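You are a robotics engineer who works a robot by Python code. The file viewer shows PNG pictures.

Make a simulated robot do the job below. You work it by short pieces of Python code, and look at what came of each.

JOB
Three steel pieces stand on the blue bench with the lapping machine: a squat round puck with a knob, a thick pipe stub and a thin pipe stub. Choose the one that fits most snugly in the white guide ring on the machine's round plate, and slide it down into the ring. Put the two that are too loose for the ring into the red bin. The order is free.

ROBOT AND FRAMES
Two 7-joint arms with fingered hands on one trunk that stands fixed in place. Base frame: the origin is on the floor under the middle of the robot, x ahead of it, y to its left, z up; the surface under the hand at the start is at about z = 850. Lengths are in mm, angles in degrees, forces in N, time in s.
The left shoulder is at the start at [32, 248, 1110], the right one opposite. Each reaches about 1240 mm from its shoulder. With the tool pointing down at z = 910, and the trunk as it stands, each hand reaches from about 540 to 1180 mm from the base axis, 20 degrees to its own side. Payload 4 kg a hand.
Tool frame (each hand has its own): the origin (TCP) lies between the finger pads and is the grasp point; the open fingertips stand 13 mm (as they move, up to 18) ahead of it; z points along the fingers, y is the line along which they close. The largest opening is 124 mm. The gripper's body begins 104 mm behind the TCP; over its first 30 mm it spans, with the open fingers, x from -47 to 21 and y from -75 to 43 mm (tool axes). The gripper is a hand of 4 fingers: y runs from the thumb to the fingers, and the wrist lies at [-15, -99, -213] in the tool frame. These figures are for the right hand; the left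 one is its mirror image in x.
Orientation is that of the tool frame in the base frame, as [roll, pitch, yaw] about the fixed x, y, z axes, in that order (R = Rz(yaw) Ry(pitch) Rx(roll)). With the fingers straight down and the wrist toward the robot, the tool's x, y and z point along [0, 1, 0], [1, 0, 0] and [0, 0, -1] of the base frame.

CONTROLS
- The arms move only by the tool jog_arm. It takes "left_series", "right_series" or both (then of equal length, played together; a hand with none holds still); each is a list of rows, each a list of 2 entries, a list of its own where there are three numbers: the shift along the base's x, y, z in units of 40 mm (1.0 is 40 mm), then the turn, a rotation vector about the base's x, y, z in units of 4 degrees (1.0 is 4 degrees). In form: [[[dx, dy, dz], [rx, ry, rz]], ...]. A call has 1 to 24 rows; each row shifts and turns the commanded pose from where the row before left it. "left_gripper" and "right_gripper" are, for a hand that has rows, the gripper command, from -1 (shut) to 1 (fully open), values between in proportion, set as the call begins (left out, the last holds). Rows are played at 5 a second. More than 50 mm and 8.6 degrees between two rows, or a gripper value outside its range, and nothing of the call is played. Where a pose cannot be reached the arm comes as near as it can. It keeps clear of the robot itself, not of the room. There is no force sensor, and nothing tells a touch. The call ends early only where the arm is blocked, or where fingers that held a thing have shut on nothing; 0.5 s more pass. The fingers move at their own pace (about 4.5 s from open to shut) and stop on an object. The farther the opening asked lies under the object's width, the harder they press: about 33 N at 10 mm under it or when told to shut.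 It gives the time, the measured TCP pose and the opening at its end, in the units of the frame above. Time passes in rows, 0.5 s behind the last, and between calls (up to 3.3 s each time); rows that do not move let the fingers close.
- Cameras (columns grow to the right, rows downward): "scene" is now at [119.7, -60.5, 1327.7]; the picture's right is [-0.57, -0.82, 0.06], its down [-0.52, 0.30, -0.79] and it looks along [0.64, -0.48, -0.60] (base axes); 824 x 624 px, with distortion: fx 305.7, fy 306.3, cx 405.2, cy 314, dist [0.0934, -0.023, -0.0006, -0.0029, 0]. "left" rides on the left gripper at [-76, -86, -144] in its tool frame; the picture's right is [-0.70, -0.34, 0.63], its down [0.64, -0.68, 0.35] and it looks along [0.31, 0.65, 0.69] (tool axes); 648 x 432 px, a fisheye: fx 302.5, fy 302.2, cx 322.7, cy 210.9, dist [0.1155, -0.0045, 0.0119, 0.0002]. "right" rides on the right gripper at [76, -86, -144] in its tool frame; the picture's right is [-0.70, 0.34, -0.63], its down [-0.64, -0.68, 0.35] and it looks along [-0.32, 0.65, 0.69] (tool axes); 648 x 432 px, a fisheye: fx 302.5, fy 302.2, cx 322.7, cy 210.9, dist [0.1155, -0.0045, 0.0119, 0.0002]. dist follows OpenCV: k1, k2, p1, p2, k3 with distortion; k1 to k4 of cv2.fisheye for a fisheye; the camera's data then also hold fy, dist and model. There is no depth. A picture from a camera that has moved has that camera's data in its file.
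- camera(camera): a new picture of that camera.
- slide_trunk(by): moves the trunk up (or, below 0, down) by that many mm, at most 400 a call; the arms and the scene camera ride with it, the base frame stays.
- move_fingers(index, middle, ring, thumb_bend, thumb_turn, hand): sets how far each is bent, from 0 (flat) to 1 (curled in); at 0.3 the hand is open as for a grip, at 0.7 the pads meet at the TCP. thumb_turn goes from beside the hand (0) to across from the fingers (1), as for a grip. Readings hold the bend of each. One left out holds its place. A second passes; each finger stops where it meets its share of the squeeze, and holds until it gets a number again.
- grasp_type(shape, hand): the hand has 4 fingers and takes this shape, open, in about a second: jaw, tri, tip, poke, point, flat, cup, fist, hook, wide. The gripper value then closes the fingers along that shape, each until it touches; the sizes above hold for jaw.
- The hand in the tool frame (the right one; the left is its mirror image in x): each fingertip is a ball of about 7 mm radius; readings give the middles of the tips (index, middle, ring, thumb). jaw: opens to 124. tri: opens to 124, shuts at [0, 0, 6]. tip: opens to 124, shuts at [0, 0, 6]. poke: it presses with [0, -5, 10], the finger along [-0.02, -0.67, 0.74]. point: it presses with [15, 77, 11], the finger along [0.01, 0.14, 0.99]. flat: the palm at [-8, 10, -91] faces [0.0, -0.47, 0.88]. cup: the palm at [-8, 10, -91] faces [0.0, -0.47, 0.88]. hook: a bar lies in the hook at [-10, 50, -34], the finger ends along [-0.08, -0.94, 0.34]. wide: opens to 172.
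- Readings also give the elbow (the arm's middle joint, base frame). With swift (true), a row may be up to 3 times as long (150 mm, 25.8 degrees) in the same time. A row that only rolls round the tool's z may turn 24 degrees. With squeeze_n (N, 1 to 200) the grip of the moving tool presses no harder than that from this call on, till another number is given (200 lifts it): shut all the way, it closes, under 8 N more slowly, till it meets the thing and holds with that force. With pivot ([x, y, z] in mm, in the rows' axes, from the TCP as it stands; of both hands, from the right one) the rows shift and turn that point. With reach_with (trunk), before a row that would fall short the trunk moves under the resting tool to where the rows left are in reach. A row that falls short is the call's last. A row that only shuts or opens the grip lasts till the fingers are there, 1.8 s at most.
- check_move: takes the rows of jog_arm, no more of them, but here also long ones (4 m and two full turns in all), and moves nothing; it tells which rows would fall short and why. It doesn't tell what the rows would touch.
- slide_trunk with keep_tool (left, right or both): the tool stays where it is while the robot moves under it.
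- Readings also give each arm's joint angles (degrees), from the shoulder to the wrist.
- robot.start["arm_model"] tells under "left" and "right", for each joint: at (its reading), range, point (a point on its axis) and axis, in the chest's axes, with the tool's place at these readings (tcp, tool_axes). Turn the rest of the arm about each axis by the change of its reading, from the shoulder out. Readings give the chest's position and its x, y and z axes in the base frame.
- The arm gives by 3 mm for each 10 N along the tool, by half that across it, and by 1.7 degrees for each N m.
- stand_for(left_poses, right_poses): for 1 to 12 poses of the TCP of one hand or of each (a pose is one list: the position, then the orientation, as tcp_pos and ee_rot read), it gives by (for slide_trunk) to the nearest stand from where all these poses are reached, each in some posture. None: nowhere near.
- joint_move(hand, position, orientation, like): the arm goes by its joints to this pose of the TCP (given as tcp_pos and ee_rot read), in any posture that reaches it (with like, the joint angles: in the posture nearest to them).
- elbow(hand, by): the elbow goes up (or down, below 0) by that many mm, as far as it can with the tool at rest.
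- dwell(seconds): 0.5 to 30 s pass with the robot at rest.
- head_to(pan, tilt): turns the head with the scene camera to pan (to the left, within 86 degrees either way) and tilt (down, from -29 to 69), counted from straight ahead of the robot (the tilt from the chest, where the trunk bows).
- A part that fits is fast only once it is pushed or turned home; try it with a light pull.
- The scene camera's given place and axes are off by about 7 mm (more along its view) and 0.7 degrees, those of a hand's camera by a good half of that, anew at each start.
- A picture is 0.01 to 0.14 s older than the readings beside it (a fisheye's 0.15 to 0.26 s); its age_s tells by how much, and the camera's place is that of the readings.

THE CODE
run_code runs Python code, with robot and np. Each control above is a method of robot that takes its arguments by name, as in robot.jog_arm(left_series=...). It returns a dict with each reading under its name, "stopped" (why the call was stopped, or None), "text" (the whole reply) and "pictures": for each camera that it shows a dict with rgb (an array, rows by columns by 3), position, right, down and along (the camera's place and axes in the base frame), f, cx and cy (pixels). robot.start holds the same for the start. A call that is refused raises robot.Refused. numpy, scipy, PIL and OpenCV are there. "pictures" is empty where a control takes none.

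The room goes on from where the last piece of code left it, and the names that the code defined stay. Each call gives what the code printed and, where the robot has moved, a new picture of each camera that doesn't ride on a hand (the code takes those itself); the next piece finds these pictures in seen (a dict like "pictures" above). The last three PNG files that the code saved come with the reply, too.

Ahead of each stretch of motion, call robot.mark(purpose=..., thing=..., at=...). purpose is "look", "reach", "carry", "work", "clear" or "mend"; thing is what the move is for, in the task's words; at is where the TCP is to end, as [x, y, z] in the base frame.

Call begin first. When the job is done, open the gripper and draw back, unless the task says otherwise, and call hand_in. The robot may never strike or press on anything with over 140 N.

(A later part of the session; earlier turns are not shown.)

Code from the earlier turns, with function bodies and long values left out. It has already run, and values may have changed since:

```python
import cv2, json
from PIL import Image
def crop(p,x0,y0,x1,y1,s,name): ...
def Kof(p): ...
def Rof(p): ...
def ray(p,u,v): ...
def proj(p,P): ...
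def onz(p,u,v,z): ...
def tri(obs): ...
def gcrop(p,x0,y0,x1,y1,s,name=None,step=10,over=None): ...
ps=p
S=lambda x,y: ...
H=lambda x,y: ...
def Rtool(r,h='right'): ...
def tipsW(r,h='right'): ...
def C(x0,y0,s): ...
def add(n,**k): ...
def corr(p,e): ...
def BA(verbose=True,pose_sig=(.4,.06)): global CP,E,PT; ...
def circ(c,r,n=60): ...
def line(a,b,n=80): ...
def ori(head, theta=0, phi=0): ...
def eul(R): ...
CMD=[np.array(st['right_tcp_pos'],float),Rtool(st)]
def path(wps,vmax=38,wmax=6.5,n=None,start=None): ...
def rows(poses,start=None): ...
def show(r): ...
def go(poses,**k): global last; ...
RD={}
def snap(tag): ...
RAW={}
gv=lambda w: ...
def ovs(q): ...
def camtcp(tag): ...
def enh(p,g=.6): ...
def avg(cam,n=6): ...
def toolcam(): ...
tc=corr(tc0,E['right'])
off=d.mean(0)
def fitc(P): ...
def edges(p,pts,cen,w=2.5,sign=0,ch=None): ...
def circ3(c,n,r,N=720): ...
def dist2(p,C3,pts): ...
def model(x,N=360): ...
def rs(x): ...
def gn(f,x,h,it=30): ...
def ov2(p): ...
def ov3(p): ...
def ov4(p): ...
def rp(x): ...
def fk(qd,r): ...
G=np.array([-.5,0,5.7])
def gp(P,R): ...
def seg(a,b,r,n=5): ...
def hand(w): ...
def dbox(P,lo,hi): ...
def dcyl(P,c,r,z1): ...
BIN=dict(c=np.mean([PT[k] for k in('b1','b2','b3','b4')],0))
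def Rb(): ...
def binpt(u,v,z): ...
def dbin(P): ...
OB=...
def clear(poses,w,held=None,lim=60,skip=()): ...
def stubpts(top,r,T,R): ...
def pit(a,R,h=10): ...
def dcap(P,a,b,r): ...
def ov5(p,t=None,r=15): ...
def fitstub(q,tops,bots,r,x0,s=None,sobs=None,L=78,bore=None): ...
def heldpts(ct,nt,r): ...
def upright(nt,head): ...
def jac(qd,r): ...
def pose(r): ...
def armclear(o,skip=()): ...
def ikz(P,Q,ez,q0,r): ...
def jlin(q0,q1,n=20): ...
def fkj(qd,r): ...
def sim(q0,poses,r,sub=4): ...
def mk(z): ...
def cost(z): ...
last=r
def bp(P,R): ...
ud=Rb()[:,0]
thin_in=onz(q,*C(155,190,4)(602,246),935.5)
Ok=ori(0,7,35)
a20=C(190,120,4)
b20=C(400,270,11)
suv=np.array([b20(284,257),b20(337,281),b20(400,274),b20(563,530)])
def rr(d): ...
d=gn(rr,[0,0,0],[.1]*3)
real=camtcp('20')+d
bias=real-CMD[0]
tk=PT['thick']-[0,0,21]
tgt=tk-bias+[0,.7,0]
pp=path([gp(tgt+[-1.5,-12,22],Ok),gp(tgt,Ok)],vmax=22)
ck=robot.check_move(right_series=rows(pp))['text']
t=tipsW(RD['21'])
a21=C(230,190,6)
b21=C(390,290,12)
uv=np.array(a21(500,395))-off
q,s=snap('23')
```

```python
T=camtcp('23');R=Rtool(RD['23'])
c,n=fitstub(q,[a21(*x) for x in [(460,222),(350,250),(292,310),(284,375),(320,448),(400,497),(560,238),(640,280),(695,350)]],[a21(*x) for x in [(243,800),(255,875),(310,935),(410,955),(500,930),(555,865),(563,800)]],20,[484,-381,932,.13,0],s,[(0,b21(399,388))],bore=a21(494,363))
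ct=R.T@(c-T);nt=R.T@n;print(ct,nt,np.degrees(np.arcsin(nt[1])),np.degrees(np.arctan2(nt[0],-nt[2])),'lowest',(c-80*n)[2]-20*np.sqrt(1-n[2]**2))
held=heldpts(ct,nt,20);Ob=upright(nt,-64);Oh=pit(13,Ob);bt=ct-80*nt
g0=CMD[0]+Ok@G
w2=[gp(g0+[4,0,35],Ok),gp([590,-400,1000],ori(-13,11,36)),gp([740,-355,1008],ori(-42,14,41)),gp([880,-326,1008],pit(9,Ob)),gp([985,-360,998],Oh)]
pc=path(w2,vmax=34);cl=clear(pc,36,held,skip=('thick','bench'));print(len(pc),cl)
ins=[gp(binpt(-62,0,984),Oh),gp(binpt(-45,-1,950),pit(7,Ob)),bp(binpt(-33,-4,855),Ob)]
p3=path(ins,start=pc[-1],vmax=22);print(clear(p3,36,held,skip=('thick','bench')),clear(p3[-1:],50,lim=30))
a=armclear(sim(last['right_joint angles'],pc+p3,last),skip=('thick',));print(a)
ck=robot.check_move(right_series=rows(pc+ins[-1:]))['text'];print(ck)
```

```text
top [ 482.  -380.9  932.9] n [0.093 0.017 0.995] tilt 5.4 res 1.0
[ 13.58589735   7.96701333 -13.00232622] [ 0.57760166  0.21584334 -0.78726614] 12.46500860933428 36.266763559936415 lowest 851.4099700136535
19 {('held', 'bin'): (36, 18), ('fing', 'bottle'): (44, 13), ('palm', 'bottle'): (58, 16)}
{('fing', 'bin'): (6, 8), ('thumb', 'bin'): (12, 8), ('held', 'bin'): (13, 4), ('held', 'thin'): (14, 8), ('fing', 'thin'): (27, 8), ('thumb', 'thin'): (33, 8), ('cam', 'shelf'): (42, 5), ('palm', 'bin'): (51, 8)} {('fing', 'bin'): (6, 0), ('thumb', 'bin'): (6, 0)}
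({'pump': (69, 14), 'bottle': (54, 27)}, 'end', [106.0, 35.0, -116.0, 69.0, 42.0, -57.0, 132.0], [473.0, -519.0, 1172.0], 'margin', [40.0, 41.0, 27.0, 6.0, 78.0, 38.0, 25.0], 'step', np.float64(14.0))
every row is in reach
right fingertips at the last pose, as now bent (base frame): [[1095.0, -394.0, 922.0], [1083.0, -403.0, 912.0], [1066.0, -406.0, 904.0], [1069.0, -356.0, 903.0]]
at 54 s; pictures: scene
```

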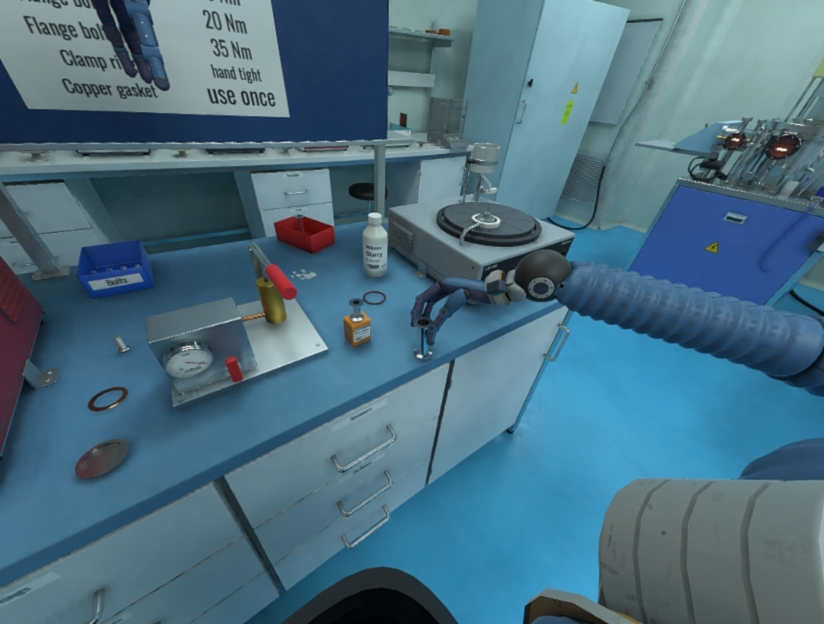

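```python
robot.mark(purpose='carry',thing='thick pipe stub to the red bin',at=ins[-1][0].round().tolist())
r=go(pc);q,s=snap('24');q,s=snap('24');print(camtcp('24'))
Image.fromarray(np.hstack([gcrop(enh(x,.8),250,210,370,360,5) for x in (CP['r23'],q)])).save('a.png')
crop(q,0,0,648,432,2,'c.png'); gcrop(enh(s,.8),265,190,365,270,10,'b.png')
```

```text
stopped None
time_s 58.4
right_tcp_pos [979.4, -362.3, 999.9]
right_ee_rot [156.6, -47.0, 40.0]
right_grip_width 35.0
right_bend [0.57, 0.57, 0.62, 0.58, 1.0]
right_fingertips [[9.7, 26.0, 5.7], [-9.1, 25.9, 5.9], [-26.9, 19.5, -0.3], [0.8, -22.9, 7.9]]
right_joint angles [112.5, 46.7, -114.7, 94.1, 26.6, -68.2, 147.6]
right_elbow [398.5, -602.5, 1206.8]
chest position [-0.7, -3.0, 1113.7]
cmd [ 980.9 -360.5 1001.9] [156.7 -46.8  40.3]
[ 979.89381904 -362.51672624 1000.7799512 ]
at 58 s; pictures: scene, a.png, c.png, b.png
```

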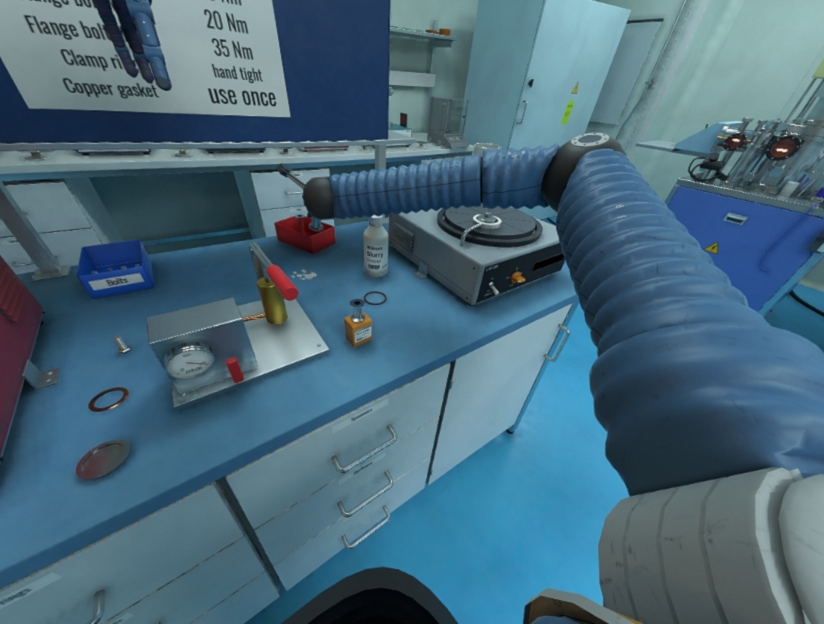

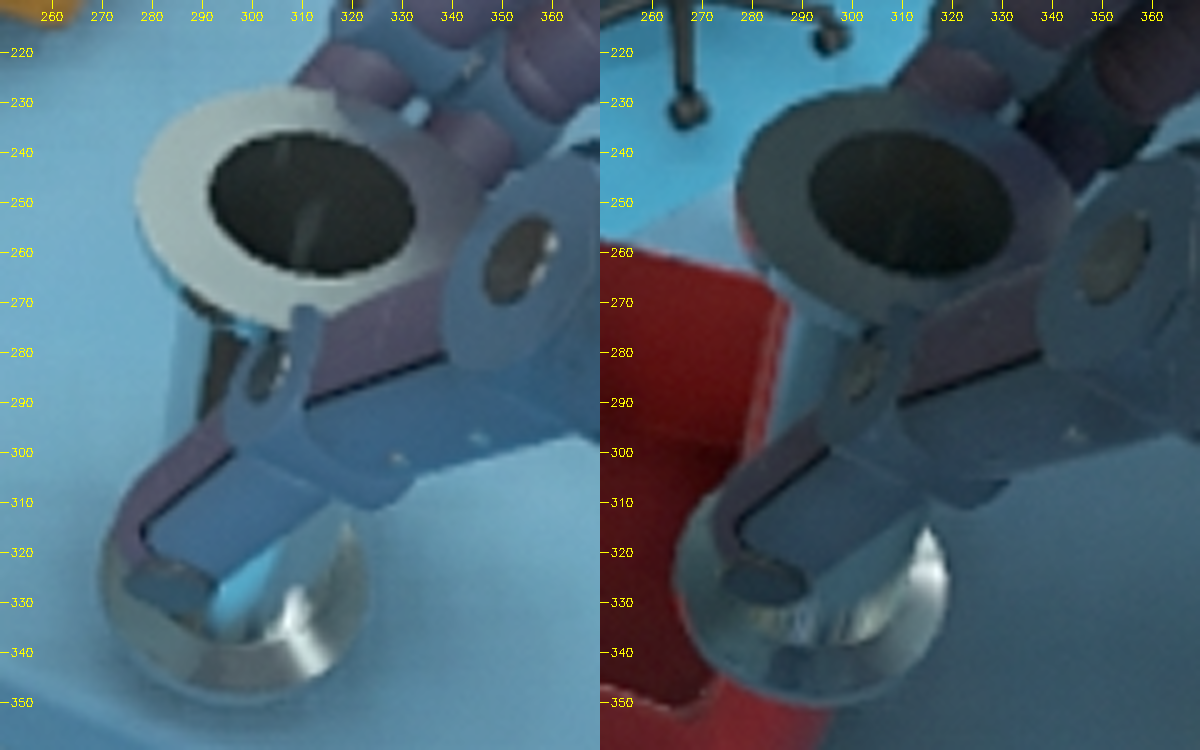

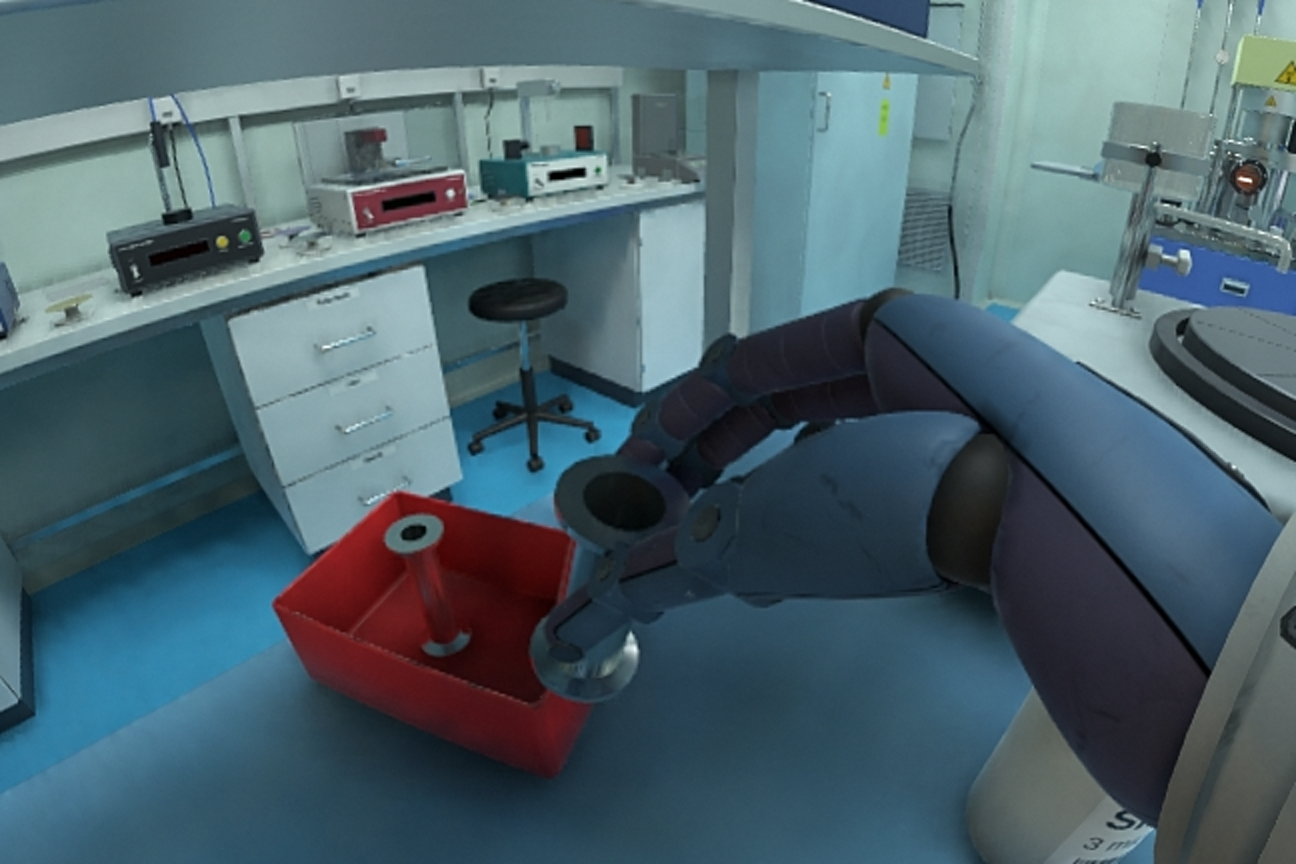

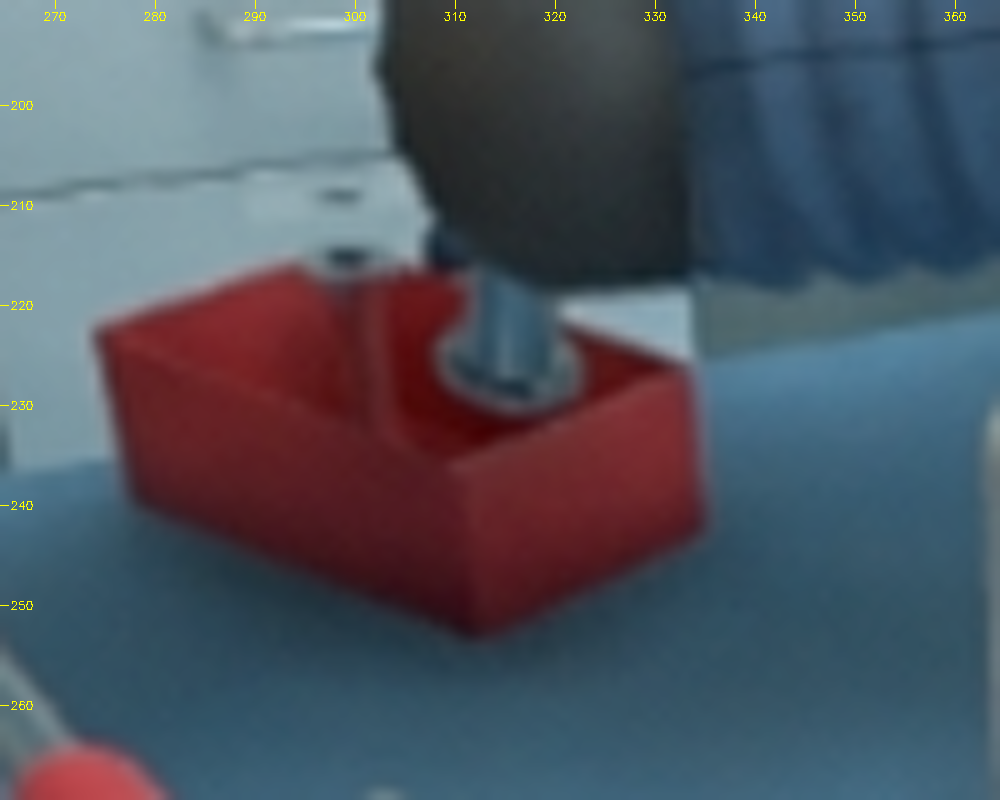

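```python
b24=C(130,210,5)
tops=[b24(*x) for x in [(885,86),(795,108),(745,158),(737,205),(762,265),(835,315),(975,103),(1040,142),(1073,190)]]
bots=[b24(*x) for x in [(674,575),(688,635),(735,683),(815,700),(890,680),(935,630),(947,580),(688,518)]]
ct0=ct.copy()
def f(x):
    n=np.array([x[3],x[4],-1]);n/=np.linalg.norm(n)
    return np.r_[dist2(tc,circ3(x[:3],n,20,200),np.array(tops)-off*.5),dist2(tc,circ3(x[:3]-78*n,n,20,200),np.array(bots)-off*.5),2*(proj(tc,x[:3])[0]+off*.5-b24(911,202)),(x[:3]-ct0)/1.]
x=gn(f,[*ct,nt[0]/-nt[2],nt[1]/-nt[2]],[.1,.1,.1,.004,.004]);ct=x[:3];nt=np.array([x[3],x[4],-1]);nt/=np.linalg.norm(nt)
print(ct,nt,np.abs(f(x)).max(),np.degrees(np.arcsin(nt[1])),np.degrees(np.arctan2(nt[0],-nt[2])))
print('thin',tri([(q,*H(414,533)),(corr(RAW['r18'][1],E['right']),*C(155,190,4)(602,246))]),thin_in)
held=heldpts(ct,nt,20);Ob=upright(nt,-65);Oh=pit(15,Ob);bt=ct-80*nt
ins=[gp(binpt(-62,1,985),Oh),gp(binpt(-46,-1,950),pit(7,Ob)),bp(binpt(-31,-2,864),Ob),bp(binpt(-31,-2,855),Ob)]
p3=path(ins[:3],vmax=22)+[bp(binpt(-31,-2,858.5),Ob),ins[-1]]
cl=clear(p3,35,held,skip=('thick','bench'));print(len(p3),cl,clear(p3[-1:],50,lim=30))
a=armclear(sim(last['right_joint angles'],p3,last),skip=('thick',));print(a)
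ck=robot.check_move(right_series=rows(p3))['text'];print(ck)
if ck.startswith('every') and all(v[0]>=(5 if k[1] in('bin','thin') else 30) for k,v in cl.items()) and np.abs(f(x)).max()<2:
    r=go([(T+[.8,.8,.3],R) for T,R in p3]);q,s=snap('25');print(camtcp('25'))
    gcrop(enh(q,.65),130,190,430,432,4,'a.png',step=20)
```

```text
[ 13.45152928   8.35439547 -14.17726881] [ 0.53844696  0.24134381 -0.80735868] 1.1749425920248964 13.965866587298361 33.700277640626986
thin (array([1122.3, -353.7,  934.8]), [0.1, 0.1]) [1121.90413183 -353.20846579  935.5       ]
11 {('fing', 'bin'): (8, 10), ('thumb', 'bin'): (9, 10), ('held', 'thin'): (11, 10), ('held', 'bin'): (13, 5), ('fing', 'thin'): (24, 9), ('thumb', 'thin'): (32, 10), ('cam', 'shelf'): (40, 5), ('palm', 'bin'): (52, 10)} {('thumb', 'bin'): (4, 0), ('fing', 'bin'): (8, 0), ('fing', 'thin'): (29, 0)}
({'bottle': (63, 10)}, 'end', [106.0, 34.0, -116.0, 68.0, 42.0, -60.0, 130.0], [481.0, -508.0, 1175.0], 'margin', [58.0, 57.0, 31.0, 52.0, 122.0, 49.0, 25.0], 'step', np.float64(5.0))
every row is in reach
right fingertips at the last pose, as now bent (base frame): [[1096.0, -392.0, 921.0], [1084.0, -401.0, 911.0], [1066.0, -404.0, 905.0], [1071.0, -353.0, 902.0]]
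stopped None
time_s 60.8
right_tcp_pos [1076.9, -372.9, 914.6]
right_ee_rot [163.1, -32.5, 34.2]
right_grip_width 35.5
right_bend [0.57, 0.57, 0.62, 0.58, 1.0]
right_fingertips [[8.4, 25.1, 6.7], [-9.1, 25.9, 5.9], [-26.9, 19.5, -0.3], [0.8, -22.9, 7.9]]
right_joint angles [106.6, 34.1, -115.8, 69.4, 41.4, -61.6, 130.3]
right_elbow [478.3, -514.1, 1178.4]
chest position [-0.7, -2.2, 1112.2]
cmd [1077.6 -372.8  914.6] [163.4 -32.6  34.1]
[1076.68566159 -373.34731998  915.84689524]
at 61 s; pictures: scene, a.png
```

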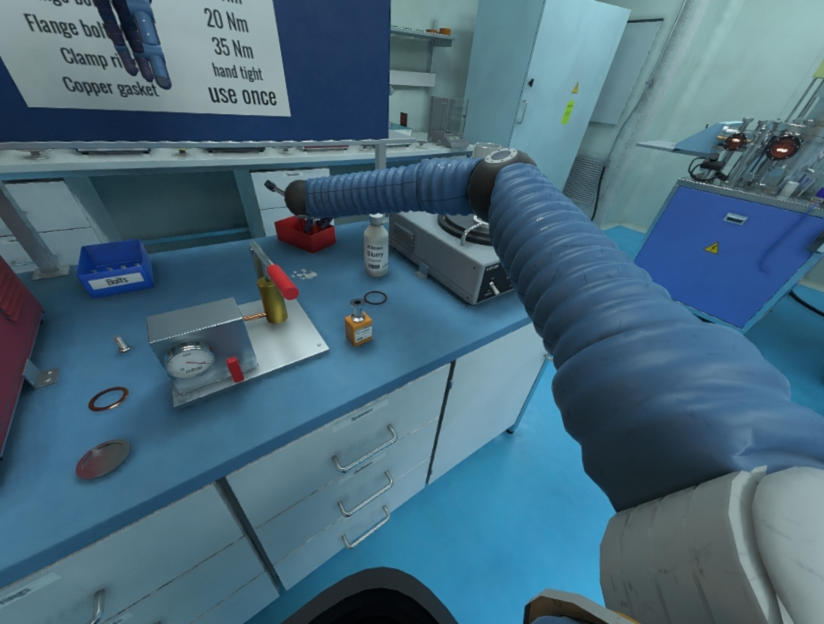

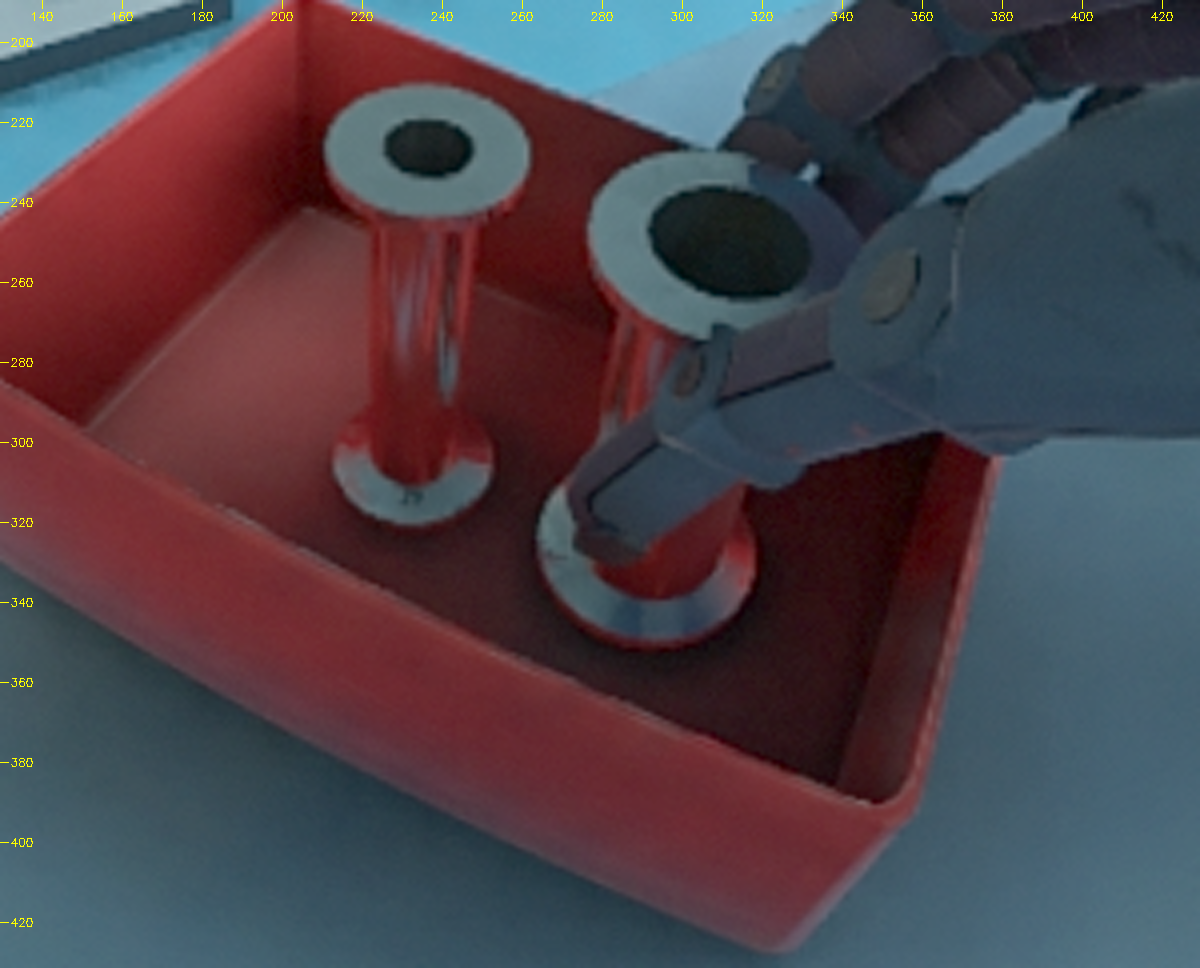

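```python
robot.mark(purpose='clear',thing='thick pipe stub',at=[740,-350,1090])
r=go([(CMD[0]+Rb()@[0,-.7,-.8],Ob)]*6,right_gripper=gv(56))
q,s=snap('26');show(RD['26'])
gcrop(enh(q,.65),130,190,430,432,4,'a.png',step=20)
```

```text
stopped None
time_s 62.2
right_tcp_pos [1076.5, -374.5, 913.5]
right_ee_rot [163.1, -32.5, 34.2]
right_grip_width 56.0
right_bend [0.51, 0.52, 0.52, 0.52, 1.0]
right_fingertips [[8.4, 35.9, 5.3], [-9.8, 34.2, 5.5], [-25.6, 34.7, -0.1], [-0.3, -35.8, 6.0]]
right_joint angles [106.4, 34.1, -115.8, 69.2, 41.3, -61.4, 130.3]
right_elbow [477.1, -512.8, 1179.3]
chest position [-0.8, -2.2, 1112.2]
cmd [1077.9 -373.5  913.8] [163.4 -32.6  34.1]
stopped None
time_s 62.2
right_tcp_pos [1076.5, -374.5, 913.5]
right_ee_rot [163.1, -32.5, 34.2]
right_grip_width 56.0
right_bend [0.51, 0.52, 0.52, 0.52, 1.0]
right_fingertips [[8.4, 35.9, 5.3], [-9.8, 34.2, 5.5], [-25.6, 34.7, -0.1], [-0.3, -35.8, 6.0]]
right_joint angles [106.4, 34.1, -115.8, 69.2, 41.3, -61.4, 130.3]
right_elbow [477.1, -512.8, 1179.3]
chest position [-0.8, -2.2, 1112.2]
at 62 s; pictures: scene, a.png
```

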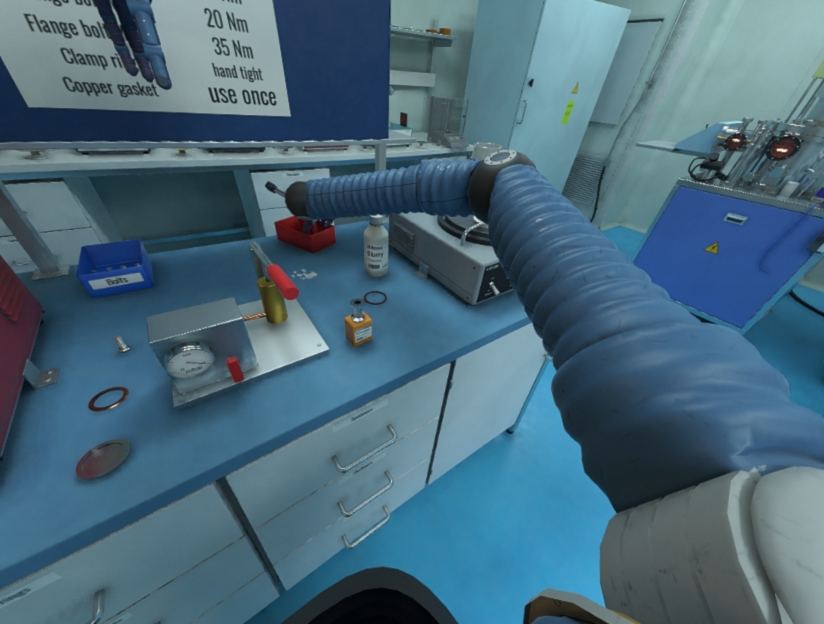

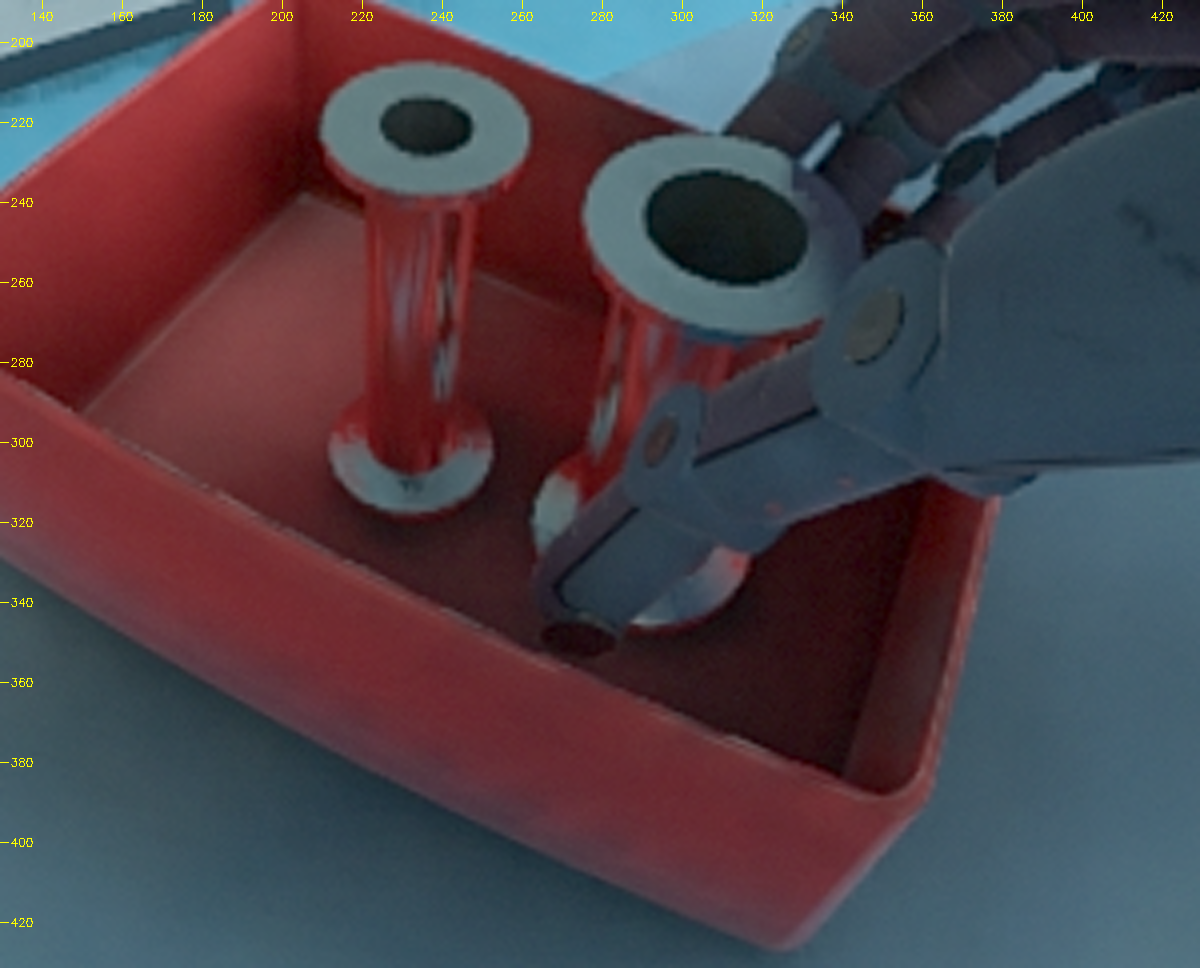

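```python
a26=C(130,190,4)
sh=thin_in-onz(q,*a26(426,126),935.5);thick_in=onz(q,*a26(727,227),935.5);print(sh,thick_in,(thick_in-BIN['c'])@Rb())
OB['thick']=lambda P:np.minimum(dcyl(P,thick_in,16,935),np.hypot(np.maximum(np.hypot(P[:,0]-thick_in[0],P[:,1]-thick_in[1])-20,0),np.maximum(np.abs(P[:,2]-933)-2.5,0)))
g0=CMD[0]+Ob@G;vd=Rb()[:,1]
out=[gp(g0-13*ud-1*vd+[0,0,18],Ob),gp(g0-34*ud+[0,0,38],pit(2,Ob)),gp(g0-62*ud+6*vd+[0,0,55],pit(3,Ob))]
pa=path(out,vmax=20)
pb=path([gp([950,-345,995],Ob),gp([850,-332,1040],Ob),gp([720,-385,1100],Ob)],start=pa[-1],vmax=32)
ca=clear([tuple(CMD)]+pa,56,skip=('bench',));cb=clear(pb,124);print(len(pa),len(pb),ca,cb);a=armclear(sim(last['right_joint angles'],pa+pb,last));print(a)
ck=robot.check_move(right_series=rows(pa+pb))['text'];print(ck)
if ck.startswith('every') and min(v[0] for v in ca.values())>=2 and min(v[0] for v in cb.values())>=20:
    robot.mark(purpose='clear',thing='thick pipe stub',at=pb[-1][0].round().tolist())
    r=go(pa)
    qa=robot.camera(camera='right')['pictures']['right'];gcrop(enh(qa,.65),80,180,420,432,3,'b.png',step=20)
    if not r['stopped']:
        r=go(pb,right_gripper=1);q,s=snap('27');crop(q,0,0,648,432,2,'c.png')
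```

```text
[-1.49073662  0.81583478  0.        ] [1083.05071153 -376.66823076  935.5       ] [-29.93161094  -3.92562666  23.81719027]
7 14 {('thumb', 'bin'): (1, 0), ('fing', 'thick'): (2, 2), ('fing', 'bin'): (6, 0), ('thumb', 'thick'): (13, 1), ('fing', 'thin'): (30, 0), ('thumb', 'thin'): (36, 0), ('cam', 'shelf'): (43, 4), ('palm', 'thick'): (46, 0), ('palm', 'bin'): (51, 0)} {('thumb', 'bin'): (41, 0), ('fing', 'bottle'): (45, 8), ('cam', 'shelf'): (56, 0)}
({'bottle': (64, 0)}, 'end', [131.0, 65.0, -114.0, 125.0, 47.0, -91.0, 130.0], [251.0, -700.0, 1245.0], 'margin', [39.0, 57.0, 31.0, 19.0, 117.0, 24.0, 37.0], 'step', np.float64(4.0))
every row is in reach
right fingertips at the last pose, as now bent (base frame): [[739.0, -413.0, 1114.0], [727.0, -420.0, 1104.0], [712.0, -428.0, 1099.0], [705.0, -353.0, 1091.0]]
at 62 s; pictures: scene
```

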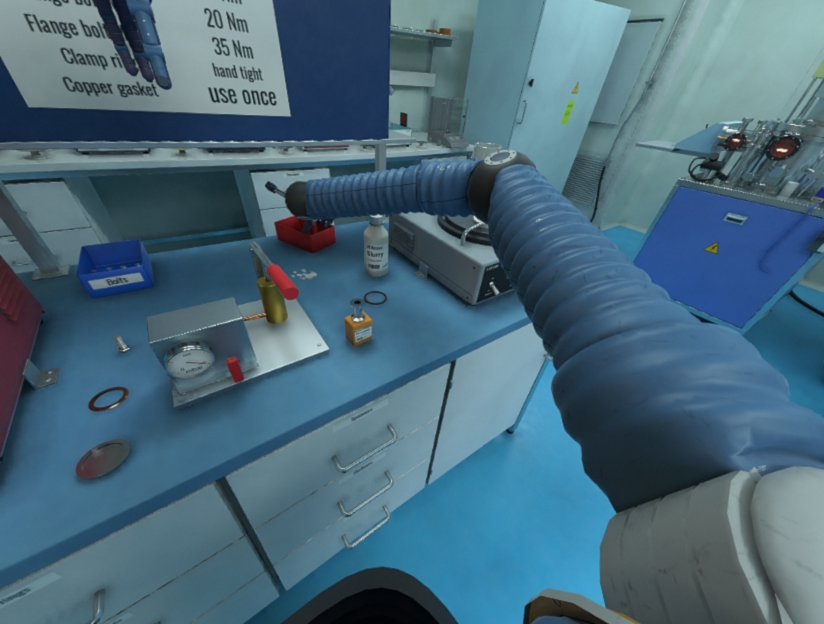

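```python
pa=[gp(g0-a*ud-b*vd+[0,0,c],pit(p_,Ob)) for a,b,c,p_ in [(2,2.5,5,0),(8,4,14,0),(18,4,25,.5),(32,3.5,37,1.5),(48,0,48,2.5),(62,-5,55,3)]]
pb=path([gp([950,-345,995],Ob),gp([850,-332,1040],Ob),gp([720,-385,1100],Ob)],start=pa[-1],vmax=32)
ca=clear(pa,56,skip=('bench',));cb=clear(pb,124);print(ca,cb)
if min(v[0] for v in ca.values())>=3 and min(v[0] for v in cb.values())>=20:
    robot.mark(purpose='clear',thing='thick pipe stub',at=pb[-1][0].round().tolist())
    r=go(pa)
    qa=robot.camera(camera='right')['pictures']['right'];gcrop(enh(qa,.65),80,180,420,432,3,'b.png',step=20)
    if not r['stopped']:
        r=go(pb,right_gripper=1);q,s=snap('27');crop(q,0,0,648,432,2,'c.png')
        Image.fromarray(np.vstack([gcrop(x,240,180,600,370,3,step=40) for x in (ps,s)])).save('a.png')
```

```text
{('fing', 'bin'): (4, 0), ('fing', 'thick'): (4, 0), ('thumb', 'bin'): (5, 0), ('thumb', 'thick'): (11, 2), ('fing', 'thin'): (32, 0), ('thumb', 'thin'): (36, 0), ('cam', 'shelf'): (41, 3), ('palm', 'thick'): (51, 0), ('palm', 'bin'): (56, 0)} {('thumb', 'bin'): (41, 0), ('fing', 'bottle'): (45, 8), ('cam', 'shelf'): (56, 0)}
stopped None
time_s 63.7
right_tcp_pos [1017.1, -395.7, 967.9]
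right_ee_rot [162.0, -35.4, 34.7]
right_grip_width 55.7
right_bend [0.51, 0.52, 0.52, 0.52, 1.0]
right_fingertips [[8.4, 35.9, 5.3], [-9.8, 34.2, 5.5], [-25.6, 34.7, -0.1], [-0.3, -35.8, 6.0]]
right_joint angles [112.0, 42.3, -115.9, 82.8, 38.5, -66.0, 133.6]
right_elbow [425.0, -574.7, 1205.0]
chest position [-0.4, -3.7, 1111.4]
cmd [1019.1 -394.6  968.6] [161.9 -35.3  35. ]
stopped None
time_s 67.4
right_tcp_pos [714.6, -386.0, 1106.4]
right_ee_rot [163.2, -32.5, 34.1]
right_grip_width 124.0
right_bend [0.3, 0.3, 0.3, 0.3, 0.98]
right_fingertips [[7.4, 68.9, 5.1], [-9.4, 67.7, 5.5], [-25.4, 70.1, -0.7], [-0.6, -68.8, 0.8]]
right_joint angles [132.1, 64.0, -114.0, 125.5, 47.1, -91.5, 130.7]
right_elbow [246.6, -699.9, 1248.6]
chest position [-1.9, -4.7, 1113.7]
cmd [ 717.  -385.1 1104.9] [163.4 -32.6  34.1]
at 67 s; pictures: scene, b.png, c.png, a.png
```

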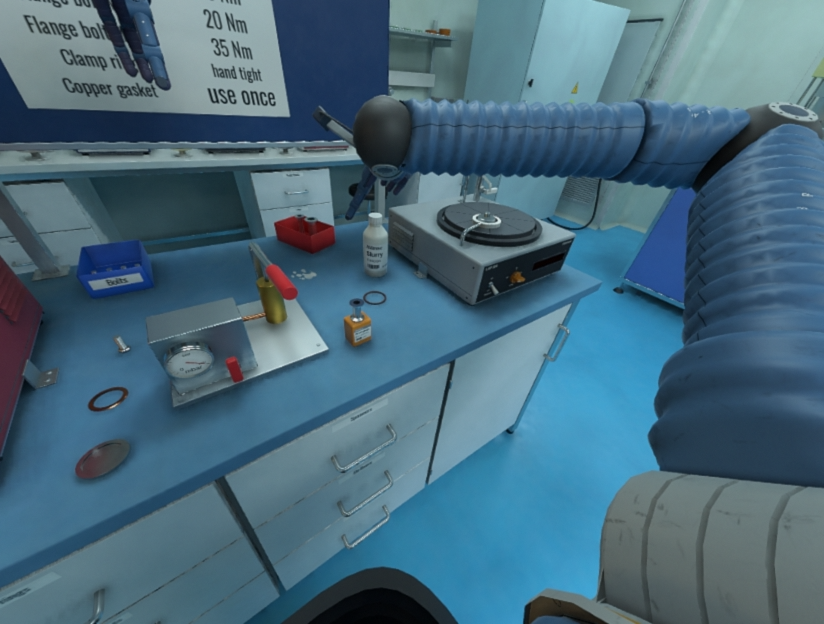

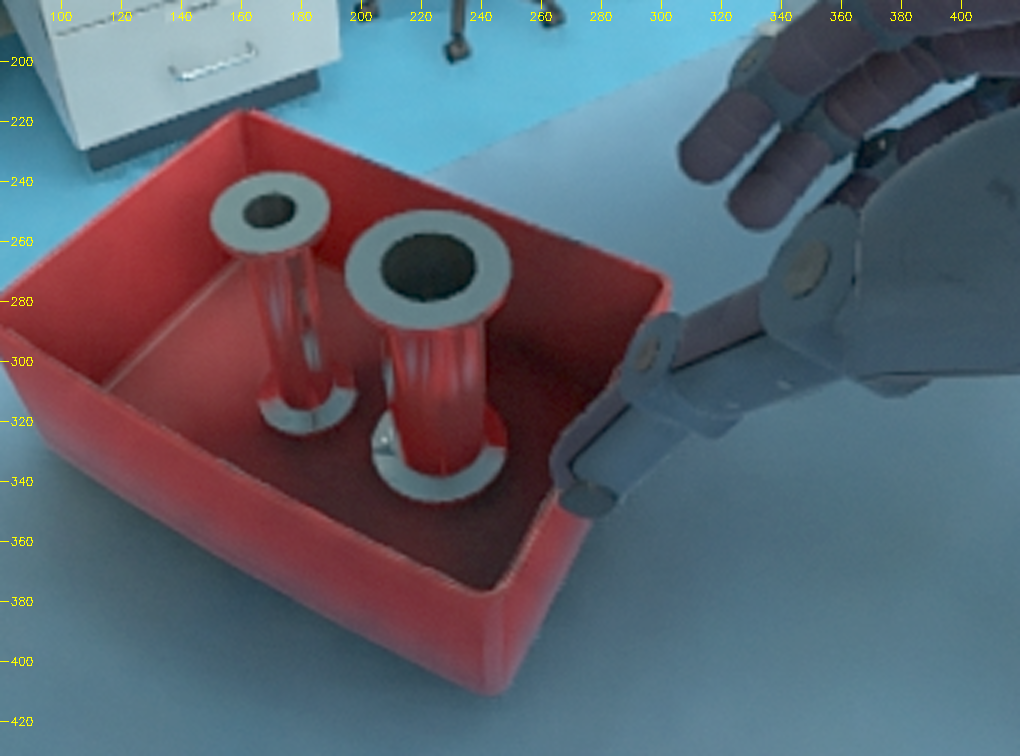

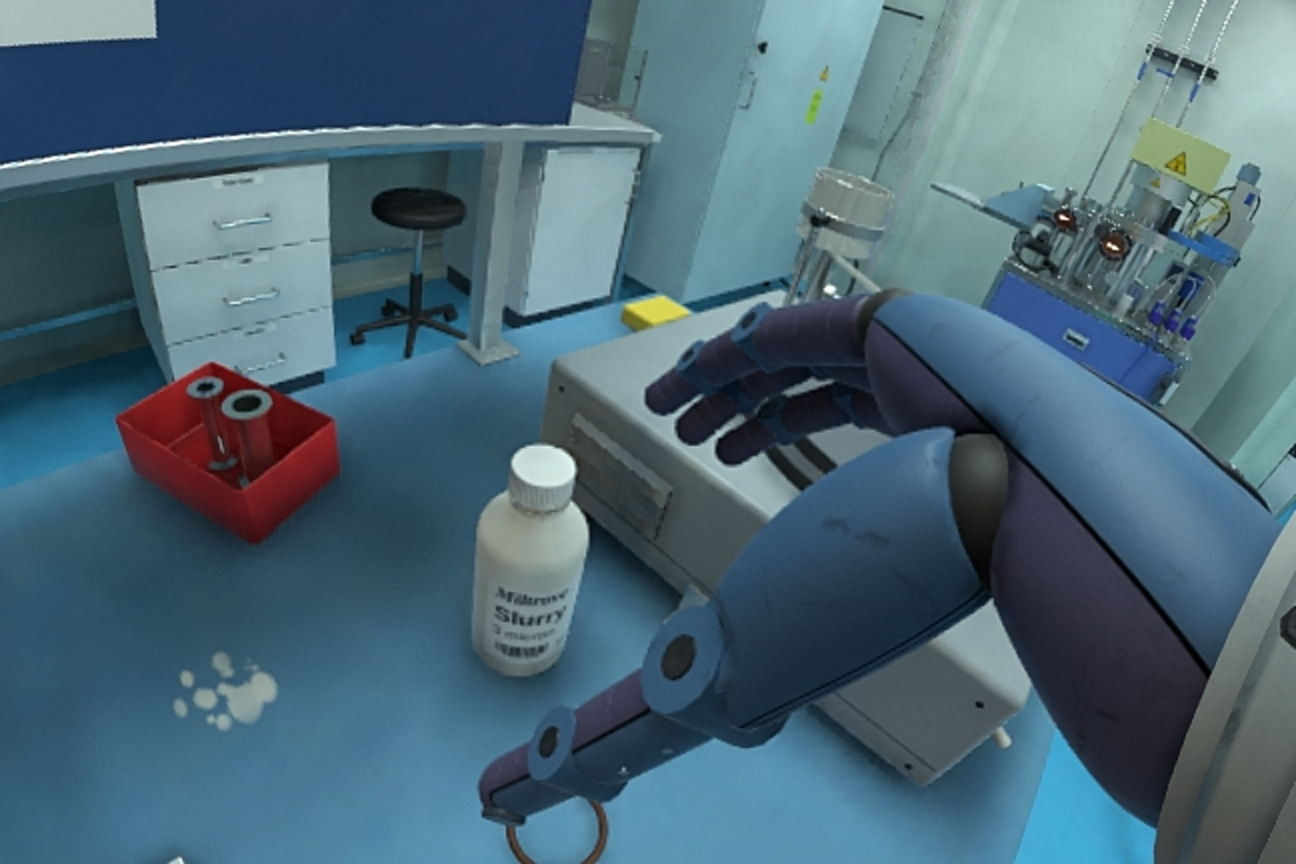

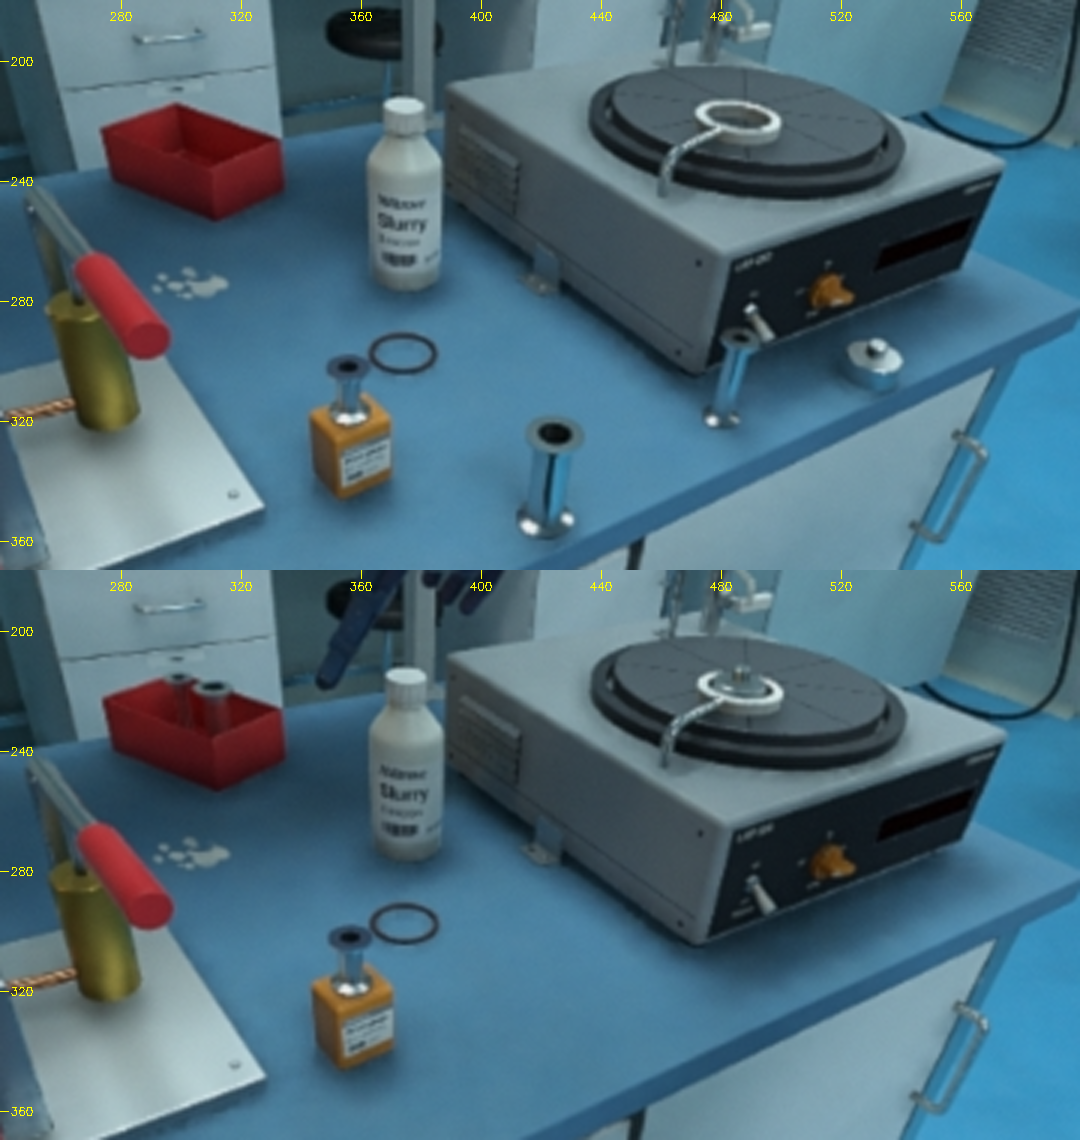

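Request:
hand_in()

```text
Handed in.
```

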